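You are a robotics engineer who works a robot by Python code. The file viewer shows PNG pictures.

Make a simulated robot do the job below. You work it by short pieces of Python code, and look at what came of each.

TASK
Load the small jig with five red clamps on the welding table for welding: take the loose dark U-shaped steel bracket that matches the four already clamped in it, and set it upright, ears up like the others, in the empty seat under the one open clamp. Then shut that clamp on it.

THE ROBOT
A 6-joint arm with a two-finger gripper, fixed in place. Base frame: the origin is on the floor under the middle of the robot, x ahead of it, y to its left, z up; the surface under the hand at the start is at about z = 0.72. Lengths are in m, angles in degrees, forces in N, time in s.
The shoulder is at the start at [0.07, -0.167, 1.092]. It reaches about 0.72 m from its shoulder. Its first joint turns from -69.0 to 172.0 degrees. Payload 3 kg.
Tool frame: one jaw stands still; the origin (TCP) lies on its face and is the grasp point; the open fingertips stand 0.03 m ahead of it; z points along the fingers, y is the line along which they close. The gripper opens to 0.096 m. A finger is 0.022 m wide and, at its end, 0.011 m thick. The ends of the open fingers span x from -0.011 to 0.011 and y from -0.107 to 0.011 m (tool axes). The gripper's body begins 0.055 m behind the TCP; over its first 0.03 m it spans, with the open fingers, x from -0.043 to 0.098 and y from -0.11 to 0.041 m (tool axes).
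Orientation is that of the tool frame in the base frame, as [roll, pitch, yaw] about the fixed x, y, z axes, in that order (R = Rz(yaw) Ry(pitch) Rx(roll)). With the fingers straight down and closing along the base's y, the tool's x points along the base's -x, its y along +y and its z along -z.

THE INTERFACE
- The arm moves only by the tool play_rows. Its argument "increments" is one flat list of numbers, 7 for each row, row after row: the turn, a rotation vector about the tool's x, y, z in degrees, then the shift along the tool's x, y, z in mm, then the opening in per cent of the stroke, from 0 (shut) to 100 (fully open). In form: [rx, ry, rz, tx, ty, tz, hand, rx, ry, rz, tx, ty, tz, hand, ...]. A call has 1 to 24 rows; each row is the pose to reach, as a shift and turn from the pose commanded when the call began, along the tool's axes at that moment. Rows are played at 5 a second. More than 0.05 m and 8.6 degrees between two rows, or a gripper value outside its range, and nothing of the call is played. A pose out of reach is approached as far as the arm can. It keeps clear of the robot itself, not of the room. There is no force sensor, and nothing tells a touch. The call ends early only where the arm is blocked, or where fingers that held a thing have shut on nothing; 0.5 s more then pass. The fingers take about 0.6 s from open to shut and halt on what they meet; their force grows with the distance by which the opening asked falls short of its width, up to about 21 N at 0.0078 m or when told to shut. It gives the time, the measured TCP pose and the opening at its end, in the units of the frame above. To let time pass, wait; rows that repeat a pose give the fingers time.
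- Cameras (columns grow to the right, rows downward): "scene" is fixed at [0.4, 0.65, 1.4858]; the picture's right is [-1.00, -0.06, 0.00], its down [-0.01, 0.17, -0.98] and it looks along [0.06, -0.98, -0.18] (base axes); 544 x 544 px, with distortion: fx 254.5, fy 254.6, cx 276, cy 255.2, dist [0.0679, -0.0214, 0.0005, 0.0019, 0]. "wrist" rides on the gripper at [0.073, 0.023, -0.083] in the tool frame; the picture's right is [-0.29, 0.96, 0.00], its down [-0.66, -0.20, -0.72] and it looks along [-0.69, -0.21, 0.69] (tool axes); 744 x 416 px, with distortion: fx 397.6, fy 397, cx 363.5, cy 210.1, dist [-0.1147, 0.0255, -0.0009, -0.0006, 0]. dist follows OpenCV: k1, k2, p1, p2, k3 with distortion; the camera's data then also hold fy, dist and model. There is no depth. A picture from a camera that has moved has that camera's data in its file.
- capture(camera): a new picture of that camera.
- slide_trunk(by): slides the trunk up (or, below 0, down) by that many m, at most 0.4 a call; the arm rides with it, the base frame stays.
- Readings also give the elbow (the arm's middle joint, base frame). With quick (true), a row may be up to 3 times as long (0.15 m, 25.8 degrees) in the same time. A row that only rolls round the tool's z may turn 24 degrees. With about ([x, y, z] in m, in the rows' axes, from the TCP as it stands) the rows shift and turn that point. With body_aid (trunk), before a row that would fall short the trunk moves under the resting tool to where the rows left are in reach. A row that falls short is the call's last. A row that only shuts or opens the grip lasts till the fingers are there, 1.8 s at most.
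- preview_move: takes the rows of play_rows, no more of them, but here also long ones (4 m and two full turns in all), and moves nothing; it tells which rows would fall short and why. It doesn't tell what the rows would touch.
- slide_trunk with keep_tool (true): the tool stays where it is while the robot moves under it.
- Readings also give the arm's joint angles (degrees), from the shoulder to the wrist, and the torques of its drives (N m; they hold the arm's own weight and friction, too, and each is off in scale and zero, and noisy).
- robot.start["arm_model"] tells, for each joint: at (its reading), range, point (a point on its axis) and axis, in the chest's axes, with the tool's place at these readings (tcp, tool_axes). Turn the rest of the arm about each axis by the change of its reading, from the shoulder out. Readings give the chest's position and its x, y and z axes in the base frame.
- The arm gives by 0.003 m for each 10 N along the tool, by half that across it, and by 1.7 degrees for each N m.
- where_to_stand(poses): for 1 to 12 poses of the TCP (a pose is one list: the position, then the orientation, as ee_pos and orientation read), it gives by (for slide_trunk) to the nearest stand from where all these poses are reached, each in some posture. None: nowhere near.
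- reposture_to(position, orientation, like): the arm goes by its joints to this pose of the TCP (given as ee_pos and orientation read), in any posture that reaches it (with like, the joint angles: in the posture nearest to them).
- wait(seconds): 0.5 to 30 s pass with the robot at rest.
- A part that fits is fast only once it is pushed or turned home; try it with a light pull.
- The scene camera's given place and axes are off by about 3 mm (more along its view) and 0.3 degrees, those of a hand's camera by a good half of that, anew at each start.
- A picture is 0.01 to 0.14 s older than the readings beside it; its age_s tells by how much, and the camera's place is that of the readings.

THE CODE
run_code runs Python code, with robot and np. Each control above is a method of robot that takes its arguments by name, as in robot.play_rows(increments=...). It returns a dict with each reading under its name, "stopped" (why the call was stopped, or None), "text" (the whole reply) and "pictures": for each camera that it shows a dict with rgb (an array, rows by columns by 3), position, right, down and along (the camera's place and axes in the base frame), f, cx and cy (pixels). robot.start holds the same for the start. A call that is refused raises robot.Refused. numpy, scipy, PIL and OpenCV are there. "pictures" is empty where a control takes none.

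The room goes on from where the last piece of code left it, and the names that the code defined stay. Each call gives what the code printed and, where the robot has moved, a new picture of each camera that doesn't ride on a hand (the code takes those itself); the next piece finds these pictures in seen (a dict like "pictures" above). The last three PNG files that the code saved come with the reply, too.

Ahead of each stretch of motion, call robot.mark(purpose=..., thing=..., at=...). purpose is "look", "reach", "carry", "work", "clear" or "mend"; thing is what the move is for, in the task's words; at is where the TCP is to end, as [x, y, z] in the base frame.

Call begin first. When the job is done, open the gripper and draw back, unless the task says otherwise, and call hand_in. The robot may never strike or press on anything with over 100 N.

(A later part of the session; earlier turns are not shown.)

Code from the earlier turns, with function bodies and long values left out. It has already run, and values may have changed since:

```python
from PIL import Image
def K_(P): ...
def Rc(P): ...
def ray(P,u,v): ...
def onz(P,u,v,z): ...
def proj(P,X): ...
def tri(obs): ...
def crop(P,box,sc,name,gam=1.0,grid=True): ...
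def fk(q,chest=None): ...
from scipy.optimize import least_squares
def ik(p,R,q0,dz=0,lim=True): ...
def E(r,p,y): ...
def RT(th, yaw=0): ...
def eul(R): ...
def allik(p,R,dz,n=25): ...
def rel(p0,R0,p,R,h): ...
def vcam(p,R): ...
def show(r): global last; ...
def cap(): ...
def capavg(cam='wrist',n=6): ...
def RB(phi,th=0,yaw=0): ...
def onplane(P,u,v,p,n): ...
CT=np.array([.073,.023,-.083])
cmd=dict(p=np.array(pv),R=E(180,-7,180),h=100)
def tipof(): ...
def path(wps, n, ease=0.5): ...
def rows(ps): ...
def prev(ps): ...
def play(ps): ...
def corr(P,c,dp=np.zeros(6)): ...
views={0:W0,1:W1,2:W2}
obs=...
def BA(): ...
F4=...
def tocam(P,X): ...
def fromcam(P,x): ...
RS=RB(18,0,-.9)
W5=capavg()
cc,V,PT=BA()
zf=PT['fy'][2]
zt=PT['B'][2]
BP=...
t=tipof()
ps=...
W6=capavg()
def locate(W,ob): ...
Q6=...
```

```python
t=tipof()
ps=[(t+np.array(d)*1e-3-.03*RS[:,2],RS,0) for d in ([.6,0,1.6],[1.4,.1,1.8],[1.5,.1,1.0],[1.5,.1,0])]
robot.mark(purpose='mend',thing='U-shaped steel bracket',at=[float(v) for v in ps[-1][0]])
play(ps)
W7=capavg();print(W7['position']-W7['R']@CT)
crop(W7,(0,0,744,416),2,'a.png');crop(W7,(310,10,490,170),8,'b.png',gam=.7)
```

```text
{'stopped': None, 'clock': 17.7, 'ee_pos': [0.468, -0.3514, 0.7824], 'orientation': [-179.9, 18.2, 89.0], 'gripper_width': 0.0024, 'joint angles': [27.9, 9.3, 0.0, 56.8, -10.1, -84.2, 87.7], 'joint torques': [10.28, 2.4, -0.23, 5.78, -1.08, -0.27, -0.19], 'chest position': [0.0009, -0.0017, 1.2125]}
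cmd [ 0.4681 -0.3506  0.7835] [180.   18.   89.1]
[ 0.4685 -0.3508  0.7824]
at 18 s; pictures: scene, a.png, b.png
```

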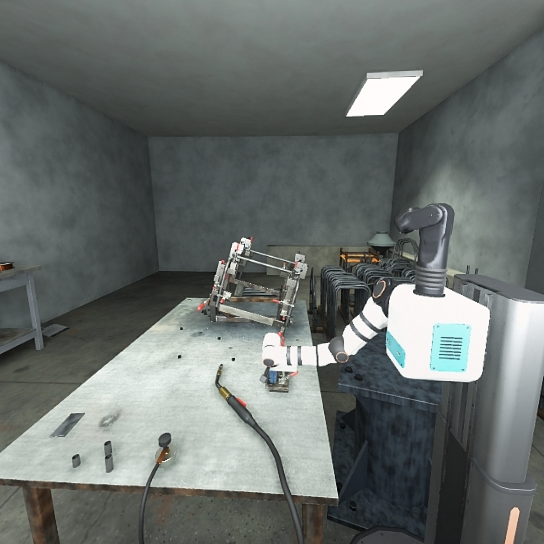

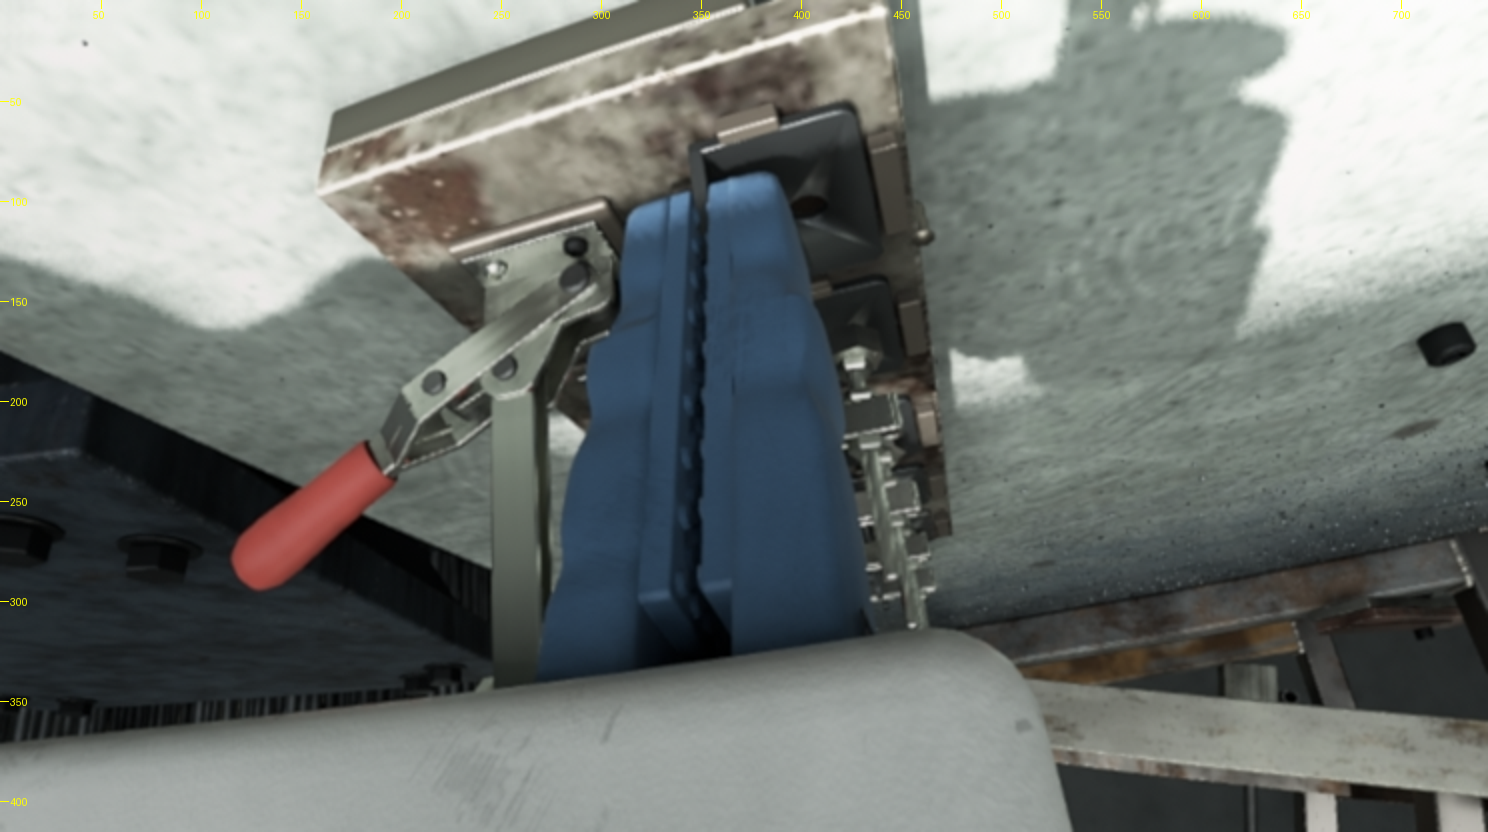

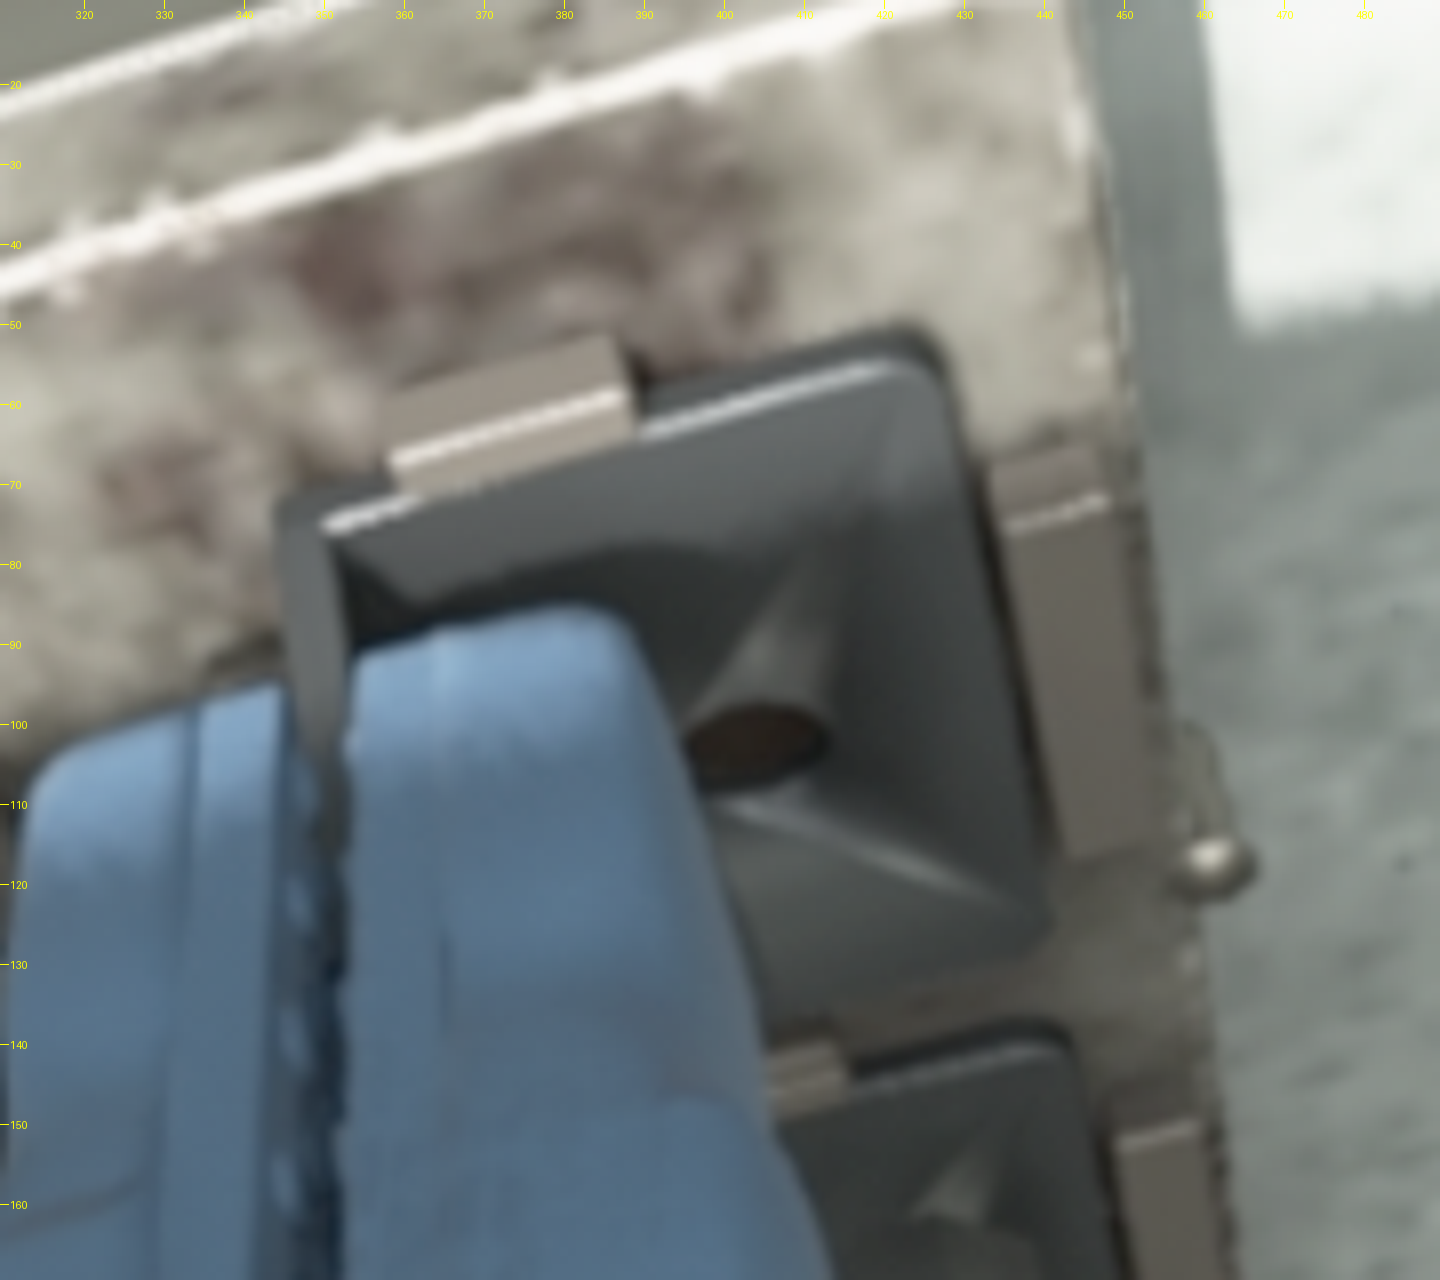

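```python
Q7=locate(W7,{'fy':(373.7,65.5),'fxp':(448,71.5),'c-+':(158,96.5),'foot':(165.5,56.5),'bolt5':(287.2,122.5),'spat':(461.2,117.8),'f4':(449,152.5),'nut':(723,172)})
for b in BP: print(fromcam(Q7,b))
for n,p,y in [('piv',(284.3,124.5),-.3625),('link',(217.5,175),-.3625),('armpiv',(251.5,167.5),-.365),('base',(192,214),-.371),('tipc',(134,260),-.371),('end',(123.5,271),-.371),('up',(144,272),-.371),('lo',(124,248),-.371),('tail',(168,342),-.371)]: print(n,onplane(V[5],*p,[0,y,0],[0,1,0]))
print('piv4',tri([(V[4],425,169),(V[2],725.5,79)]),'link4',tri([(V[4],431,221),(V[1],*proj(V[1],[.44,-.415,.78])[0])]))
print('piv3',tri([(V[2],680.7,151.5),(V[1],302.5,282)]),'link3',tri([(V[2],704.5,204.5),(V[1],295,317.5)]))
print('link5',tri([(V[2],717,35),(V[5],217.5,175)]))
for p in [(429,255),(447,253),(437.5,317),(462,313)]: print(p,onplane(V[4],*p,[0,-.4225,0],[0,1,0]))
for p in [(425,169),(431,221)]: print(p,onplane(V[4],*p,[0,-.414,0],[0,1,0]))
print('h4 top',onplane(V[0],403,93,[0.44,0,0],[1,0,0]),'h2',tri([(V[0],295.5,120.5),(V[2],701,316)]),'h1',tri([(V[0],250,132.5),(V[2],673,327)]))
```

```text
[ 0.0006 -0.0002  0.0006  0.0006 -0.0002  0.0017] [ 0.1857 -0.2363  0.3839 -0.089  -0.3572 -0.2071  0.3778  0.2138 -0.1678  0.1285 -0.0738  0.1756 -0.3082  0.1898 -0.1717 -0.0561]
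[ 0.4668 -0.351   0.74  ]
[ 0.4915 -0.3513  0.74  ]
[ 0.4948 -0.3539  0.7425]
[ 0.4944 -0.388   0.7427]
[ 0.4908 -0.3928  0.7427]
[ 0.4789 -0.3929  0.7427]
piv [ 0.4394 -0.3625  0.7515]
link [ 0.4109 -0.3625  0.7662]
armpiv [ 0.4243 -0.365   0.7652]
base [ 0.3933 -0.371   0.7752]
tipc [ 0.3655 -0.371   0.7899]
end [ 0.3604 -0.371   0.7939]
up [ 0.3719 -0.371   0.7961]
lo [ 0.3586 -0.371   0.7834]
tail [ 0.3876 -0.371   0.825 ]
piv4 (array([ 0.4389, -0.4119,  0.751 ]), [array([-0.1, -0.5]), array([0.2, 0.7])]) link4 (array([ 0.4365, -0.4142,  0.7832]), [array([-0.5, -0.5]), array([-0.1,  0.6])])
piv3 (array([ 0.4409, -0.4774,  0.7487]), [array([1. , 0.4]), array([-0.1, -0.7])]) link3 (array([ 0.4394, -0.4774,  0.7816]), [array([0.8, 0.4]), array([-0.1, -0.6])])
link5 (array([ 0.4111, -0.3618,  0.766 ]), [array([0.4, 2.1]), array([-0.5, -1.6])])
(429, 255) [ 0.4317 -0.4225  0.8   ]
(447, 253) [ 0.4417 -0.4225  0.8008]
(437.5, 317) [ 0.4307 -0.4225  0.8345]
(462, 313) [ 0.4436 -0.4225  0.8345]
(425, 169) [ 0.4389 -0.414   0.7501]
(431, 221) [ 0.4367 -0.414   0.7836]
h4 top [ 0.44   -0.4203  0.8293] h2 (array([ 0.4375, -0.537 ,  0.8313]), [array([0.3, 0.4]), array([-1. , -0.1])]) h1 (array([ 0.4365, -0.591 ,  0.8316]), [array([0.4, 0.6]), array([-1.2, -0.2])])
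at 18 s; pictures: none, as the robot has not moved
```

```python
PIV=np.array([.4394,-.371,.751]);LH=.0836;rH=.007
def pushtip(al,R,gap=0):
    C=PIV+LH*np.array([-np.cos(np.radians(al)),0,np.sin(np.radians(al))])
    n=R@np.array([0,np.cos(.11),np.sin(.11)])
    return C-(rH+gap)*n-R@np.array([0,.012,-.009])
RP=RB(18,-18,-.9)
tp=pushtip(27.8,RP,.008);print(tp)
t=tipof()
ps1=[(t+np.array([0,0,-.0005])-.03*RS[:,2],RS,0),(t+np.array([0,0,-.0005])-.03*RS[:,2],RS,9),(t+np.array([.0015,0,0])-.031*RS[:,2],RS,9)]
sv=dict(cmd);cmd.update(p=ps1[-1][0],h=9)
ps2=path([(t+[.0025,0,0]-.012*RS[:,2],RS,9),(t+[.0025,0,0]-.03*RS[:,2],RS,9),([.455,-.331,.792],RB(18,-2,-.9),9),([.348,-.335,.78],RB(18,-16,-.9),9),([tp[0]-.001,-.352,.776],RP,9),(tp,RP,9)],15,.7)
cmd.update(sv)
ps=ps1[1:]+ps2;prev(ps)
prev([(pushtip(a,RP)-.03*RP[:,2],RP,9) for a in (28,45,60,75,90)])
if 'every row' in robot.preview_move(increments=rows(ps))['text']:
    robot.mark(purpose='clear',thing='U-shaped steel bracket',at=[float(v) for v in ps[5][0]])
    play(ps[:1])
    robot.mark(purpose='reach',thing='open red clamp handle',at=[float(v) for v in ps[-1][0]])
    play(ps[1:])
    W8=capavg();print(W8['position']-W8['R']@CT);S8=capavg('scene')
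    crop(W8,(0,0,744,416),2,'a.png');crop(S8,(255,335,335,400),14,'b.png')
```

```text
[ 0.342  -0.3729  0.775 ]
every row is in reach
every row is in reach
{'stopped': None, 'clock': 18.6, 'ee_pos': [0.4678, -0.3512, 0.7827], 'orientation': [-179.9, 18.0, 89.1], 'gripper_width': 0.0079, 'joint angles': [27.8, 9.3, 0.0, 57.1, -9.9, -84.2, 87.5], 'joint torques': [10.35, 1.99, -0.26, 5.27, -1.21, -0.21, -0.16], 'chest position': [0.0005, -0.0016, 1.2125]}
cmd [ 0.4681 -0.3506  0.783 ] [180.   18.   89.1]
{'stopped': None, 'clock': 22.3, 'ee_pos': [0.3338, -0.3642, 0.8021], 'orientation': [161.1, 16.8, 83.4], 'gripper_width': 0.0079, 'joint angles': [-21.9, 27.1, 0.0, 112.9, 3.2, -75.5, 107.0], 'joint torques': [2.76, 3.67, -0.2, 5.41, -1.25, -0.11, -0.21], 'chest position': [-0.0006, -0.0042, 1.2111]}
cmd [ 0.3333 -0.3635  0.8022] [161.1  17.1  83.4]
[ 0.332  -0.3643  0.8027]
at 22 s; pictures: scene, a.png, b.png
```

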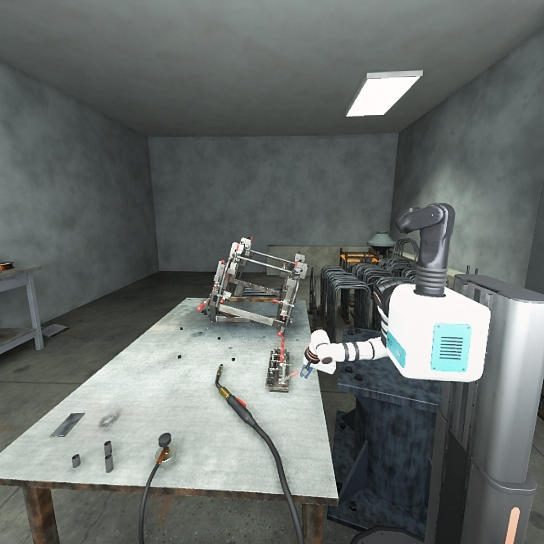

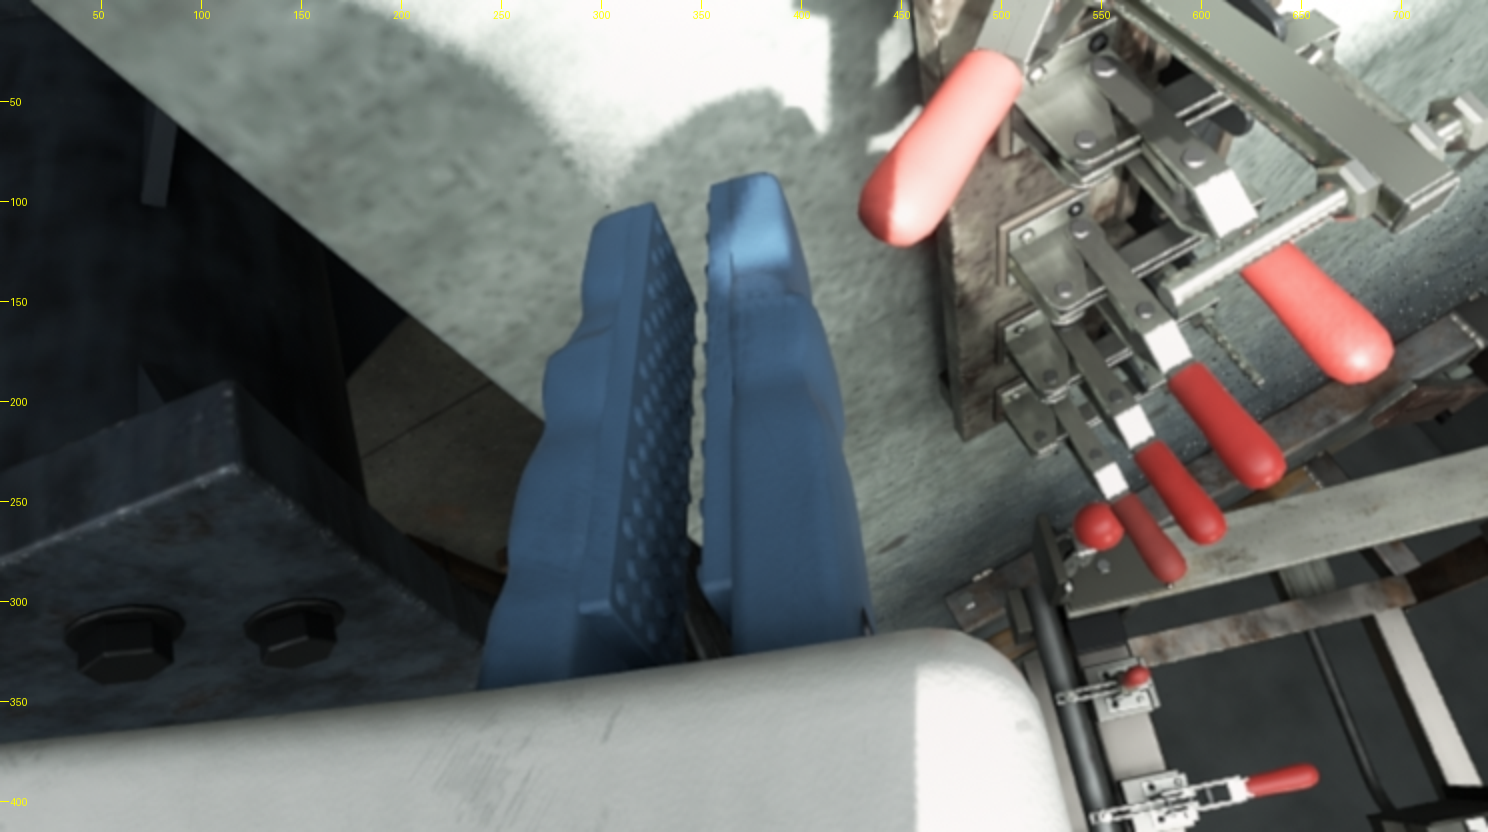

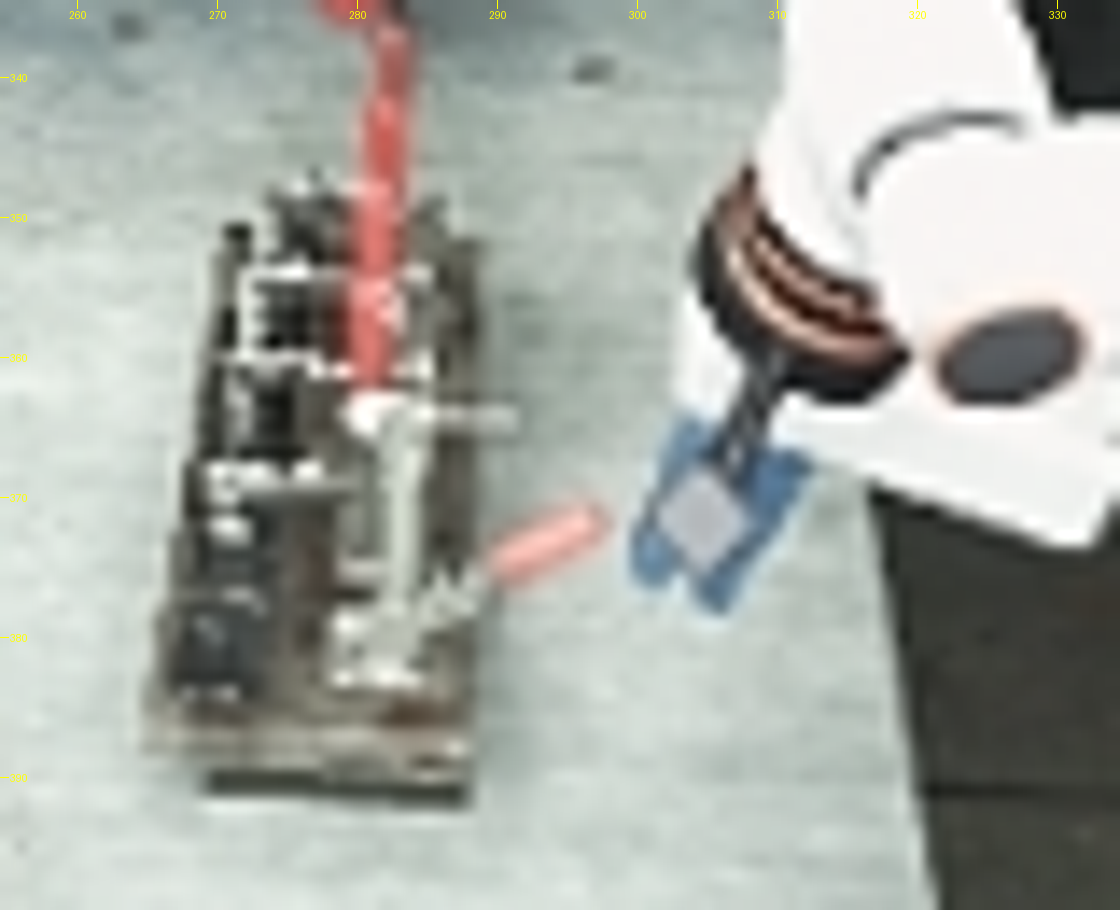

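```python
Q8=corr(W8,cc)
print(tri([(Q8,450,102.5),(V[5],134,260),(V[1],434,217),(V[2],601,151)]))
def Ra(a): return RB(18,float(np.interp(a,[28,45,85],[-18,-18,-9])),-.9)
al=[31,37,44,51,58,65,71,76,79]
ps=[(pushtip(27.8,RP,.004)-.03*RP[:,2],RP,9),(pushtip(27.8,RP,0)-.03*RP[:,2],RP,9)]+[(pushtip(a,Ra(a))-.03*Ra(a)[:,2],Ra(a),9) for a in al]
prev(ps);print(proj(vcam(ps[-1][0],ps[-1][1]),[[.467,-.351,.74],[.495,-.351,.74],[.483,-.372,.745]]))
robot.mark(purpose='work',thing='open red clamp',at=[float(v) for v in pushtip(88.5,Ra(88))-.03*Ra(88)[:,2]])
play(ps)
W9=capavg();print(W9['position']-W9['R']@CT);S9=capavg('scene')
crop(W9,(0,0,744,416),2,'a.png');crop(S9,(255,335,335,400),14,'b.png')
```

```text
(array([ 0.3675, -0.3691,  0.7903]), [array([ 1., -1.]), array([ 0.2, -1.4]), array([0.4, 0.3]), array([-1.8,  2.5])])
every row is in reach
[[ 433.4689 -117.885 ]
 [ 499.9395 -146.7412]
 [ 480.3958  -77.1361]]
{'stopped': None, 'clock': 24.8, 'ee_pos': [0.4, -0.3635, 0.8504], 'orientation': [169.1, 17.4, 85.9], 'gripper_width': 0.0079, 'joint angles': [3.0, 20.9, 0.0, 102.9, 2.7, -96.1, 93.7], 'joint torques': [6.94, 4.51, -0.15, 5.26, -1.09, 0.03, -0.17], 'chest position': [0.0001, -0.0022, 1.2128]}
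cmd [ 0.4012 -0.3639  0.85  ] [169.1  17.7  85.8]
[ 0.4019 -0.3639  0.8511]
at 25 s; pictures: scene, a.png, b.png
```

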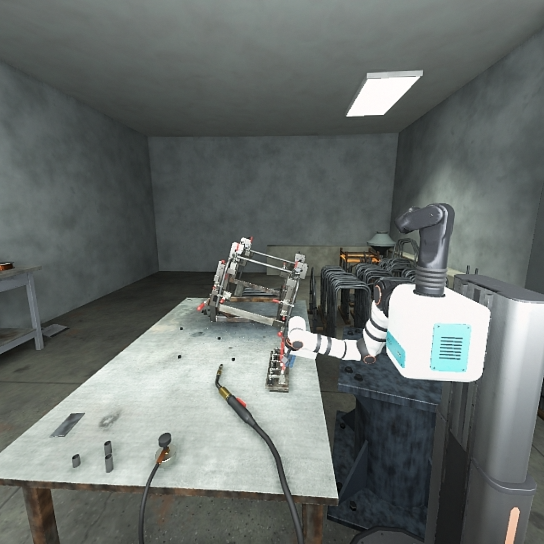

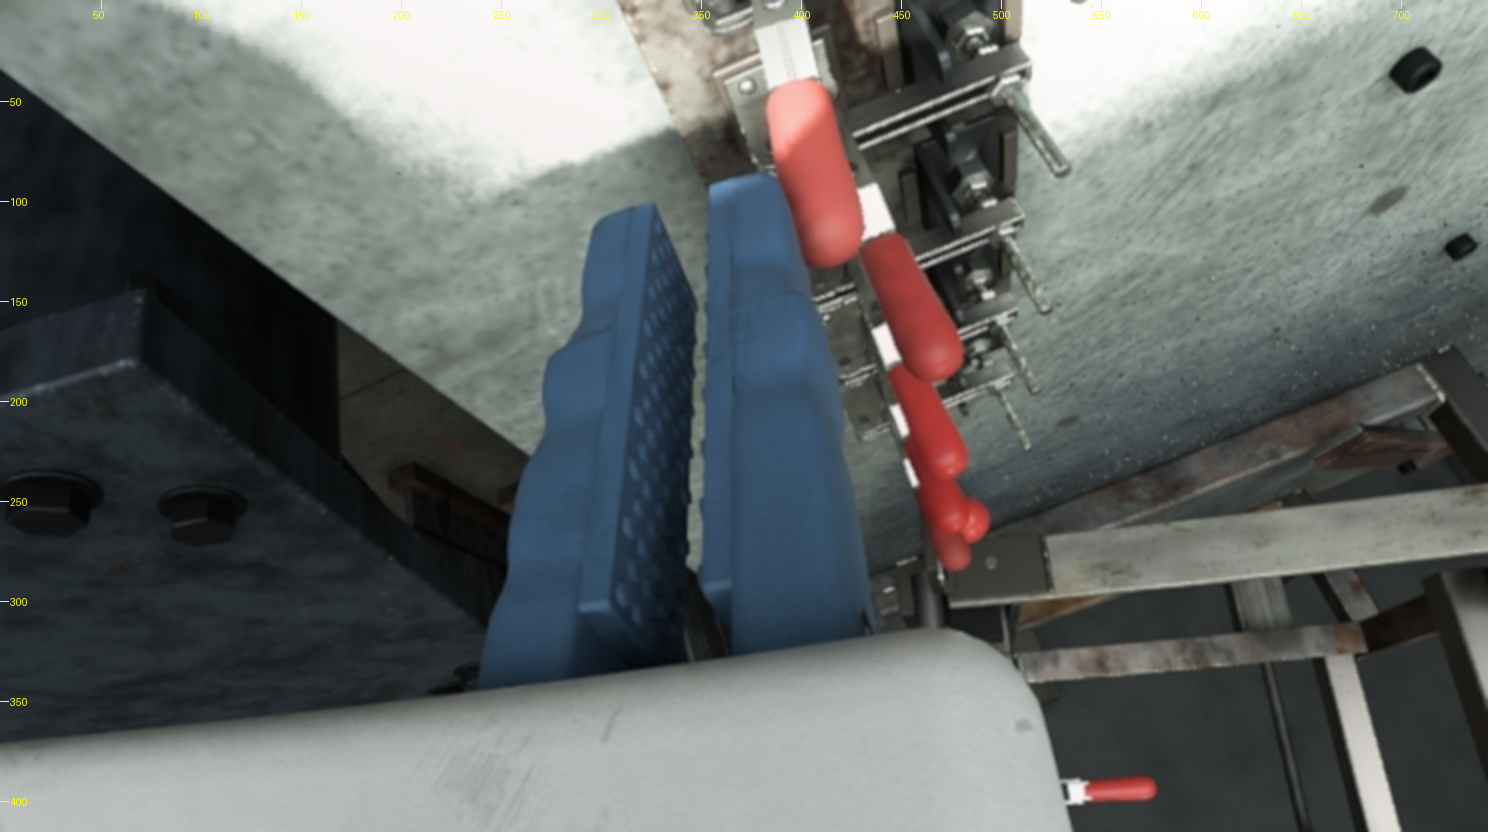

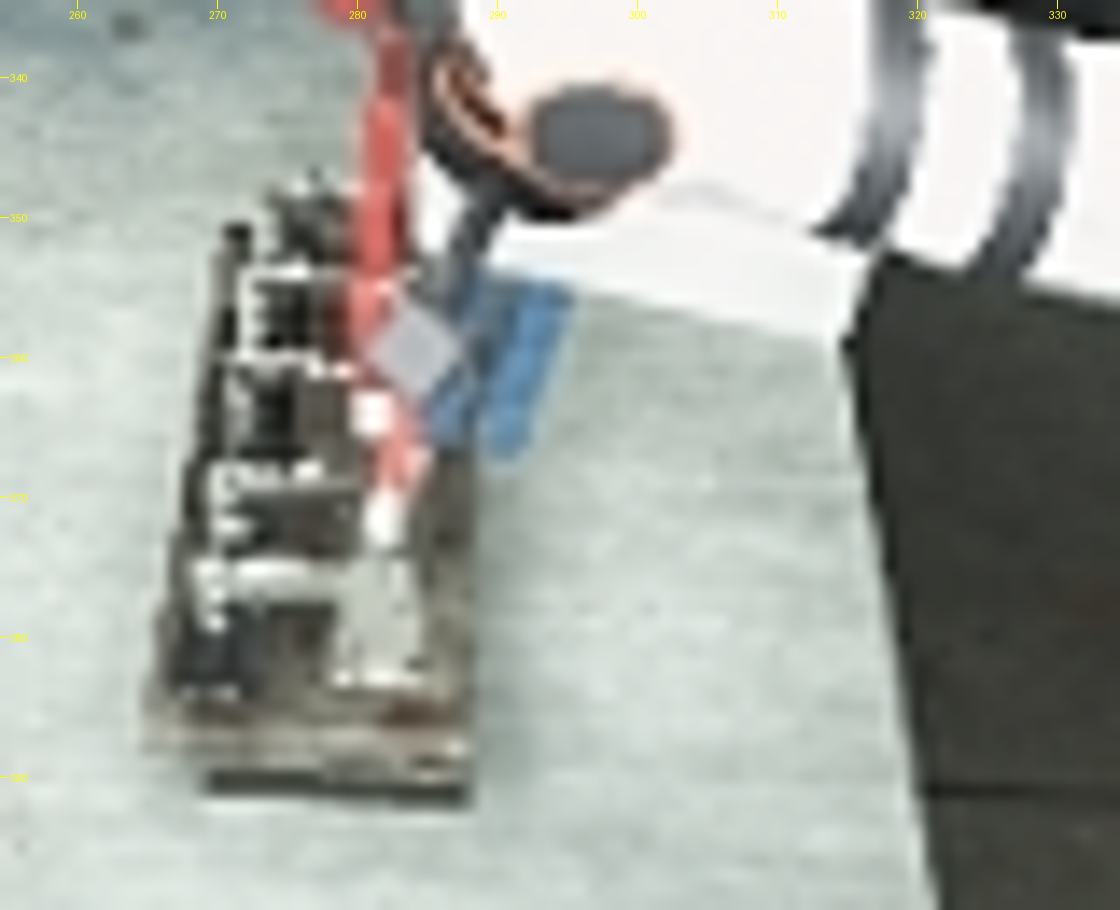

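```python
Q9=corr(W9,cc)
for p in [(414.5,116),(396,44)]:
    X=onplane(Q9,*p,[0,-.3705,0],[0,1,0]);print(X,np.degrees(np.arctan2(X[2]-PIV[2],PIV[0]-X[0])))
print(onplane(Q9,467,176,[0,-.4215,0],[0,1,0]))
ps=[(pushtip(a,Ra(a))-.03*Ra(a)[:,2],Ra(a),9) for a in (81,83.5,86,88,89.5)]
play(ps)
W10=capavg();print(W10['position']-W10['R']@CT);S10=capavg('scene')
crop(W10,(0,0,744,416),2,'a.png');crop(S10,(255,335,335,400),14,'b.png')
```

```text
[ 0.4235 -0.3705  0.8326] 78.97387786286978
[ 0.4283 -0.3705  0.799 ] 76.96732376786656
[ 0.4375 -0.4215  0.833 ]
{'stopped': None, 'clock': 26.1, 'ee_pos': [0.4163, -0.3639, 0.8523], 'orientation': [170.7, 17.6, 86.4], 'gripper_width': 0.0079, 'joint angles': [8.2, 18.8, 0.0, 97.6, 0.8, -97.3, 91.1], 'joint torques': [8.93, 3.39, -0.13, 6.06, -1.16, 0.51, -0.19], 'chest position': [-0.0011, -0.0023, 1.2126]}
cmd [ 0.4168 -0.3639  0.8521] [170.5  17.8  86.2]
[ 0.4151 -0.3632  0.8522]
at 26 s; pictures: scene, a.png, b.png
```

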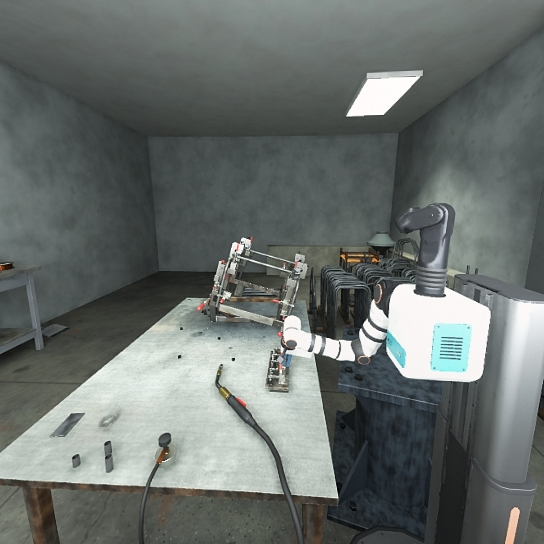

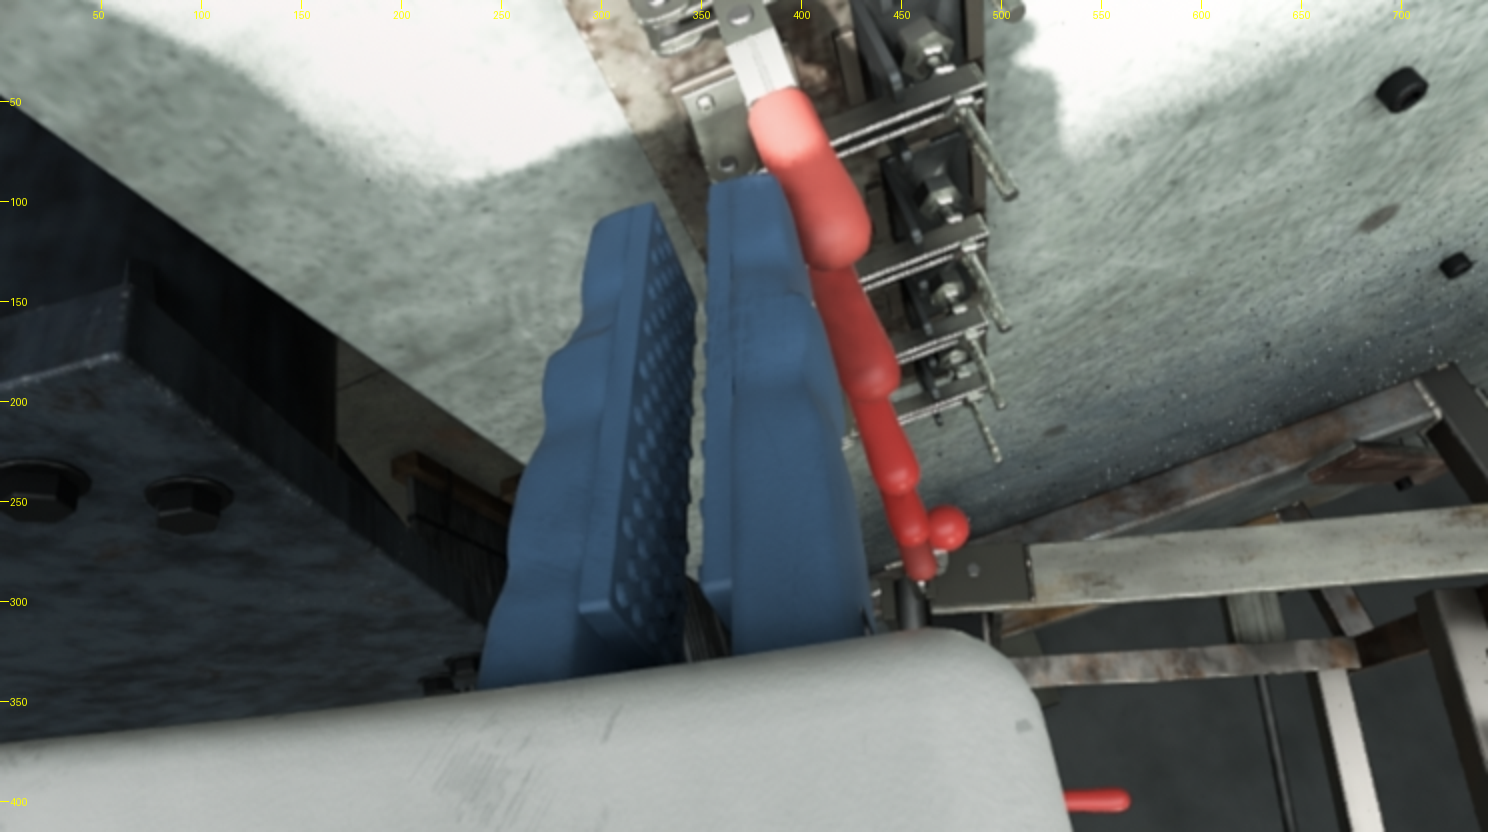

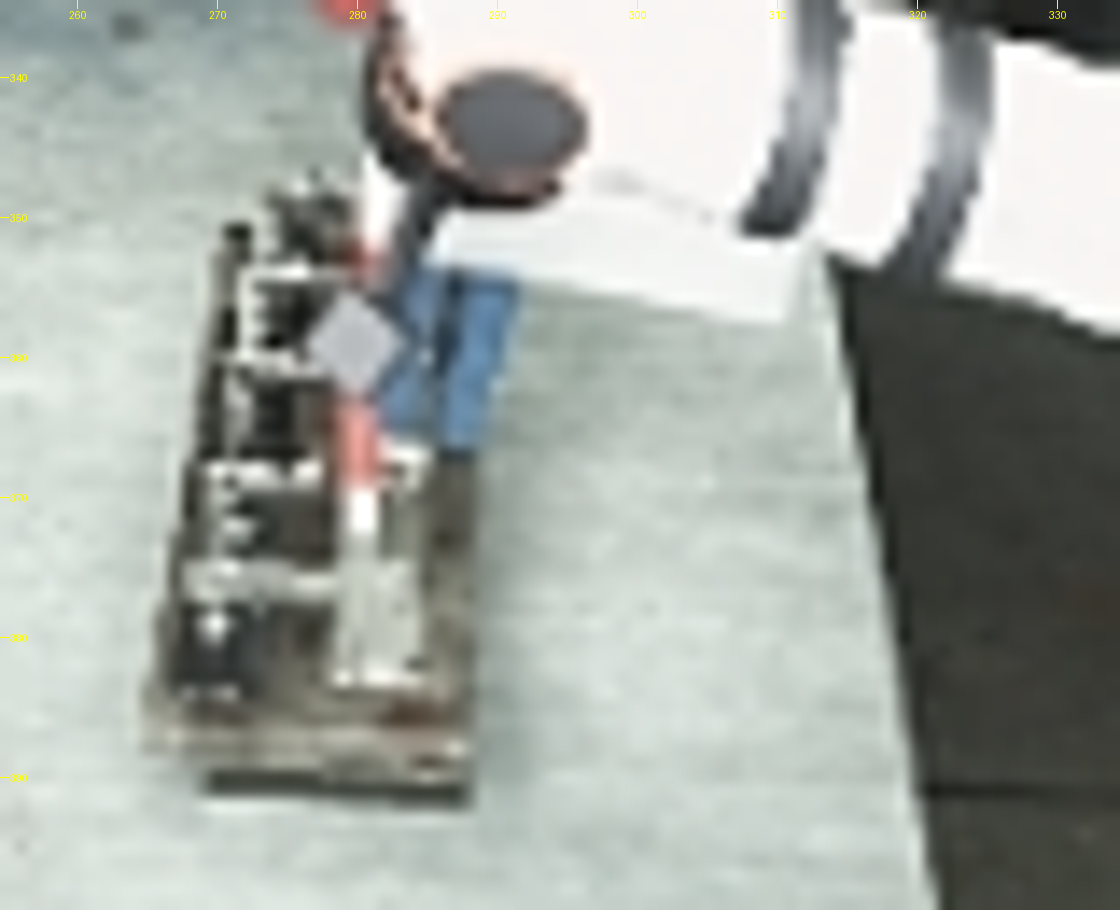

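```python
def hmeas(W,pts):
    Q=corr(W,cc)
    for p,y in pts: print(p,onplane(Q,*p,[0,y,0],[0,1,0]))
hmeas(W10,[((418,116),-.3705),((435,185),-.4215),((448,234),-.483),((455,262),-.538),((370,8),-.362)])
play([(cmd['p']+[.0008,0,0],cmd['R'],9),(cmd['p']+[.0016,0,0],cmd['R'],9)])
W11=capavg();print(W11['position']-W11['R']@CT)
a=crop(W10,(330,0,500,300),4,'a.png');b=crop(W11,(330,0,500,300),4,'a.png')
Image.fromarray(np.hstack([np.array(a),np.array(b)])).save('a.png')
```

```text
(418, 116) [ 0.4372 -0.3705  0.8324]
(435, 185) [ 0.4362 -0.4215  0.8308]
(448, 234) [ 0.4355 -0.483   0.8305]
(455, 262) [ 0.4347 -0.538   0.8307]
(370, 8) [ 0.4359 -0.362   0.7843]
{'stopped': None, 'clock': 26.5, 'ee_pos': [0.4165, -0.3639, 0.8524], 'orientation': [170.8, 17.6, 86.4], 'gripper_width': 0.0079, 'joint angles': [8.3, 18.8, 0.0, 97.4, 0.8, -97.3, 91.0], 'joint torques': [9.12, 4.7, -0.11, 6.05, -1.26, 0.88, -0.16], 'chest position': [-0.0012, -0.0021, 1.2126]}
cmd [ 0.4184 -0.3639  0.8521] [170.5  17.8  86.2]
[ 0.4153 -0.3633  0.8523]
at 27 s; pictures: scene, a.png
```

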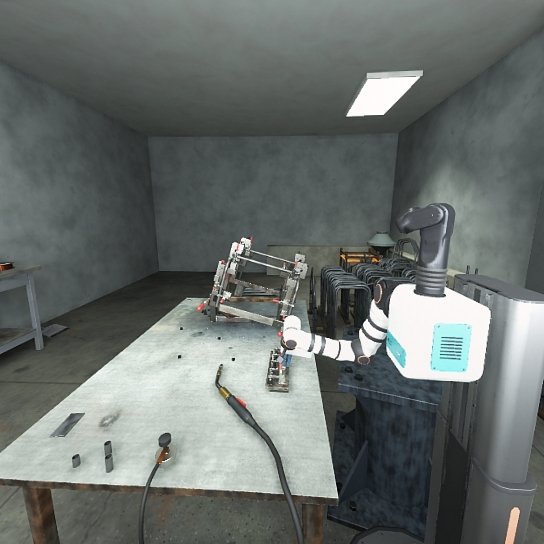

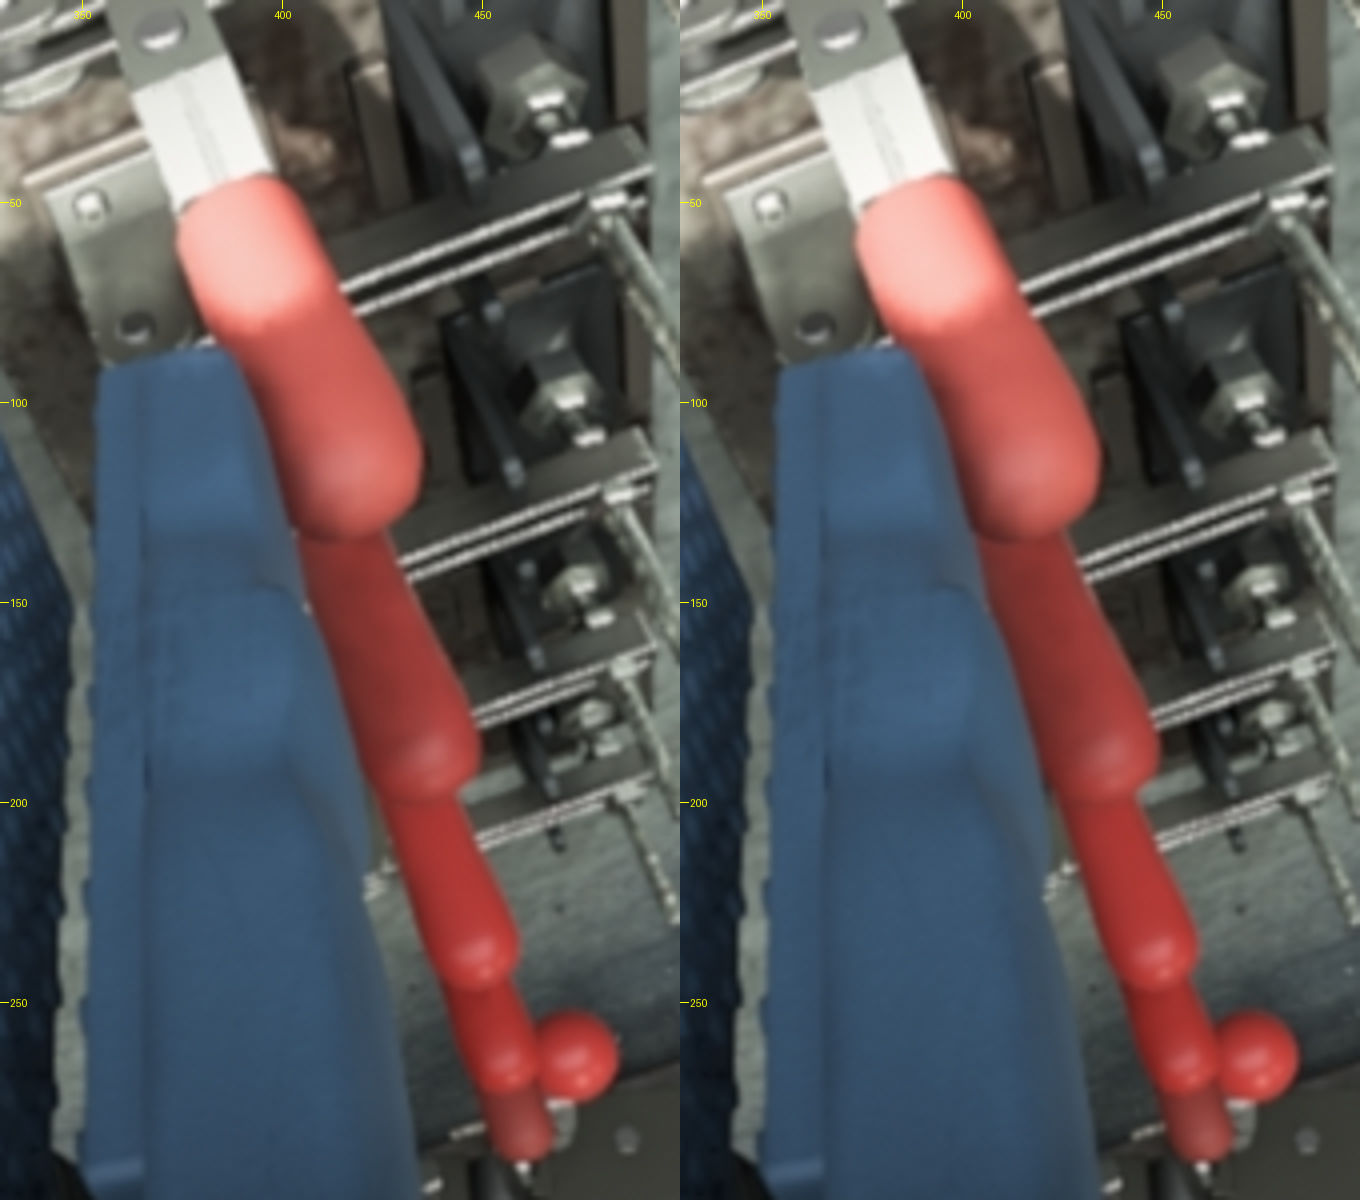

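```python
t=tipof();RE=RB(16,-9,-.9)
ps=path([(t+[-.02,.004,.002],cmd['R'],15),([.385,-.262,.845],RE,100)],8,.7);prev(ps)
print(ik(ps[-1][0],RE,last['joint angles'],.12),proj(vcam(ps[-1][0],RE),[[.48,-.372,.745],[.437,-.371,.835]]))
if 'every row' in robot.preview_move(increments=rows(ps))['text']:
    robot.mark(purpose='clear',thing='red clamp',at=[float(v) for v in ps[-1][0]])
    play(ps)
    W12=capavg();S12=capavg('scene')
    crop(W12,(0,0,744,416),2,'a.png');crop(S12,(255,335,335,400),14,'c.png')
    u,v=proj(W12,[.47,-.372,.755])[0].astype(int);crop(W12,(u-70,max(0,v-60),u+80,max(0,v-60)+150),8,'b.png',gam=.7)
```

```text
every row is in reach
(array([   3.6248,   -6.0338,    0.    ,  111.7108,  -22.9996, -105.1669,   84.0174]), np.float64(2.70155438253555e-13)) [[506.4841  66.7992]
 [500.2659 195.6127]]
{'stopped': None, 'clock': 28.6, 'ee_pos': [0.3786, -0.2519, 0.8738], 'orientation': [170.5, 15.8, 86.3], 'gripper_width': 0.0961, 'joint angles': [3.4, -6.9, 0.0, 112.0, -23.9, -105.0, 83.8], 'joint torques': [5.95, 0.05, -0.1, 5.22, -0.94, -0.11, -0.13], 'chest position': [-0.0004, -0.0015, 1.2112]}
cmd [ 0.3806 -0.2537  0.8735] [170.6  15.8  86.5]
at 29 s; pictures: scene, a.png, c.png, b.png
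```

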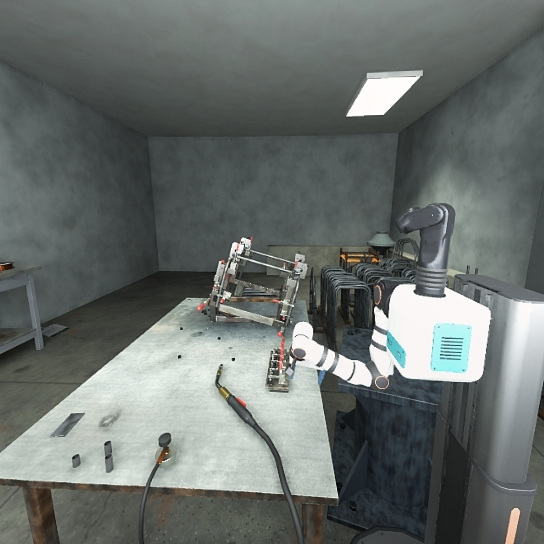

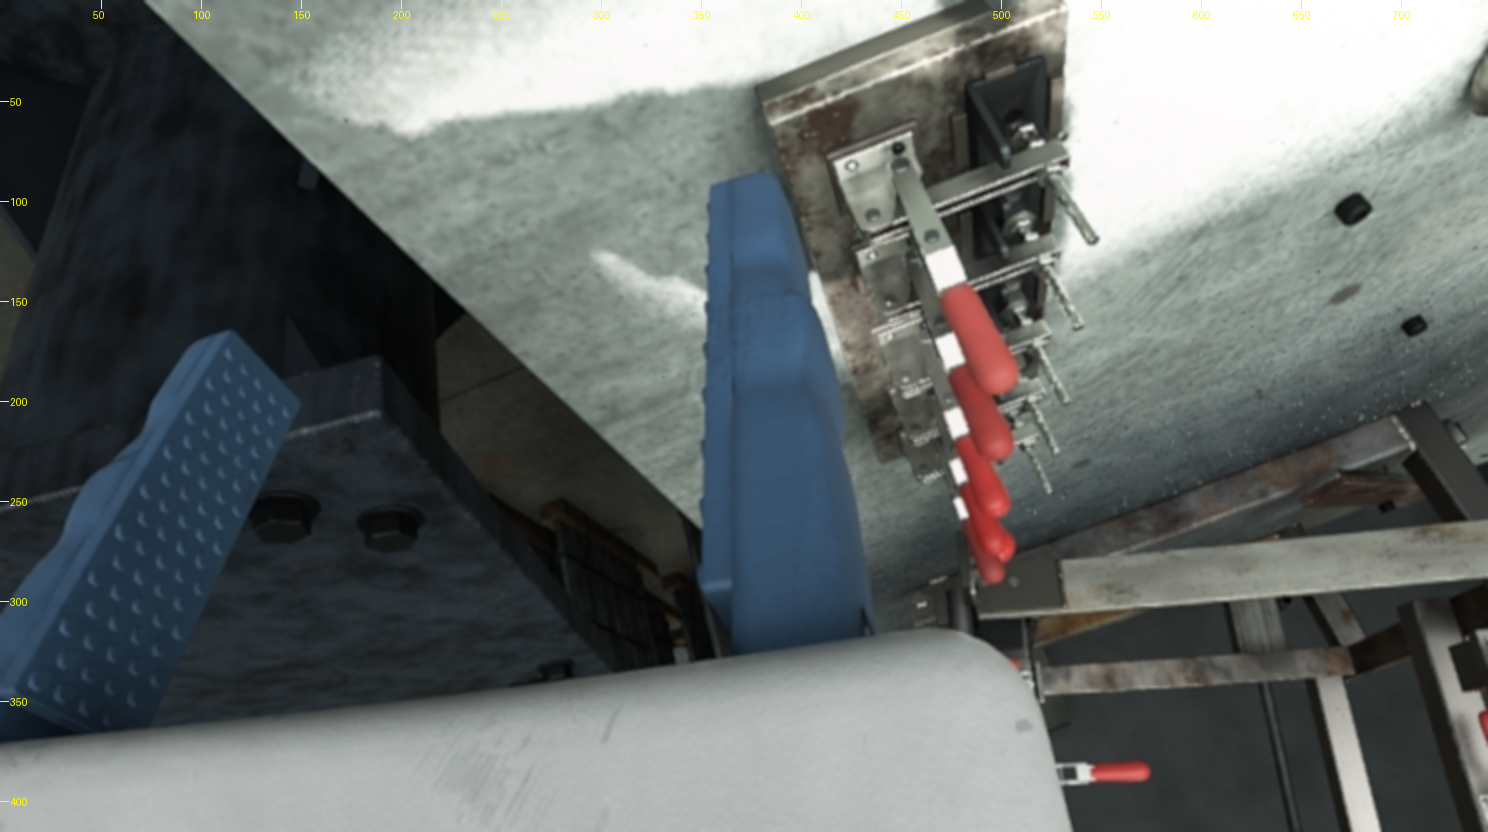

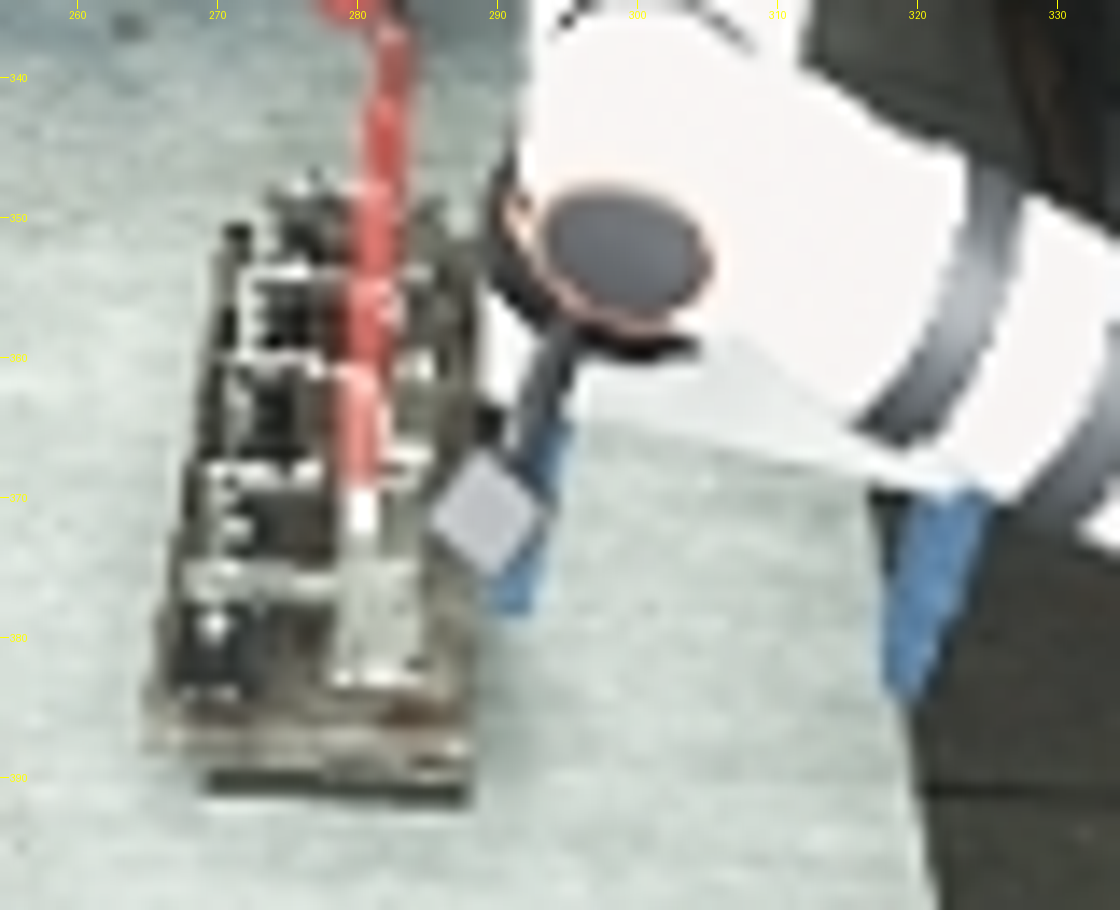

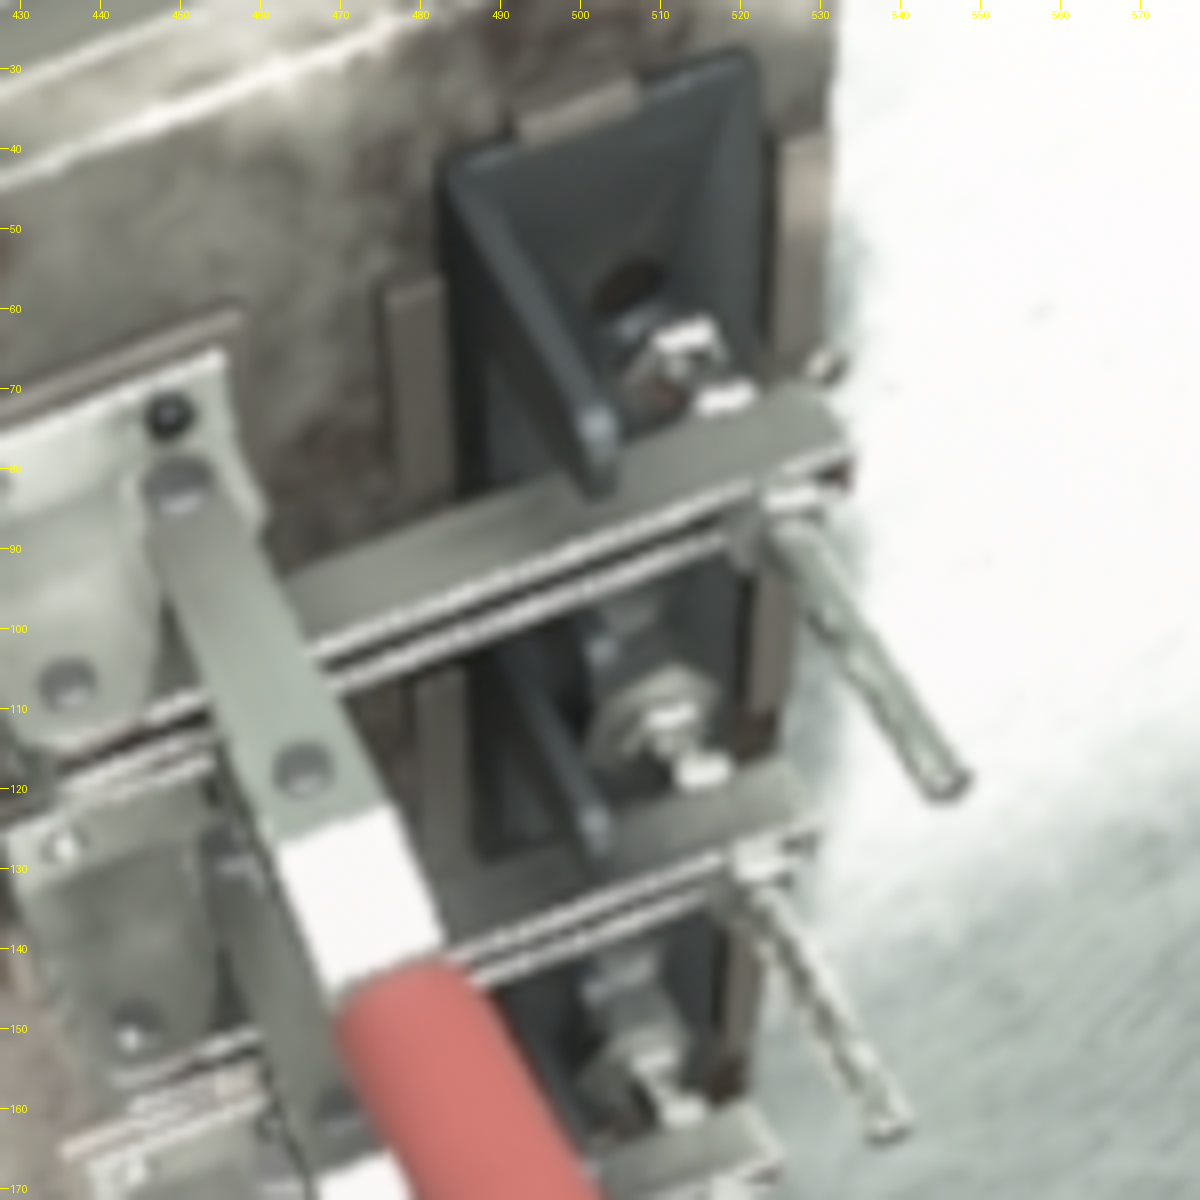

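Request:
hand_in()

```text
Handed in.
```

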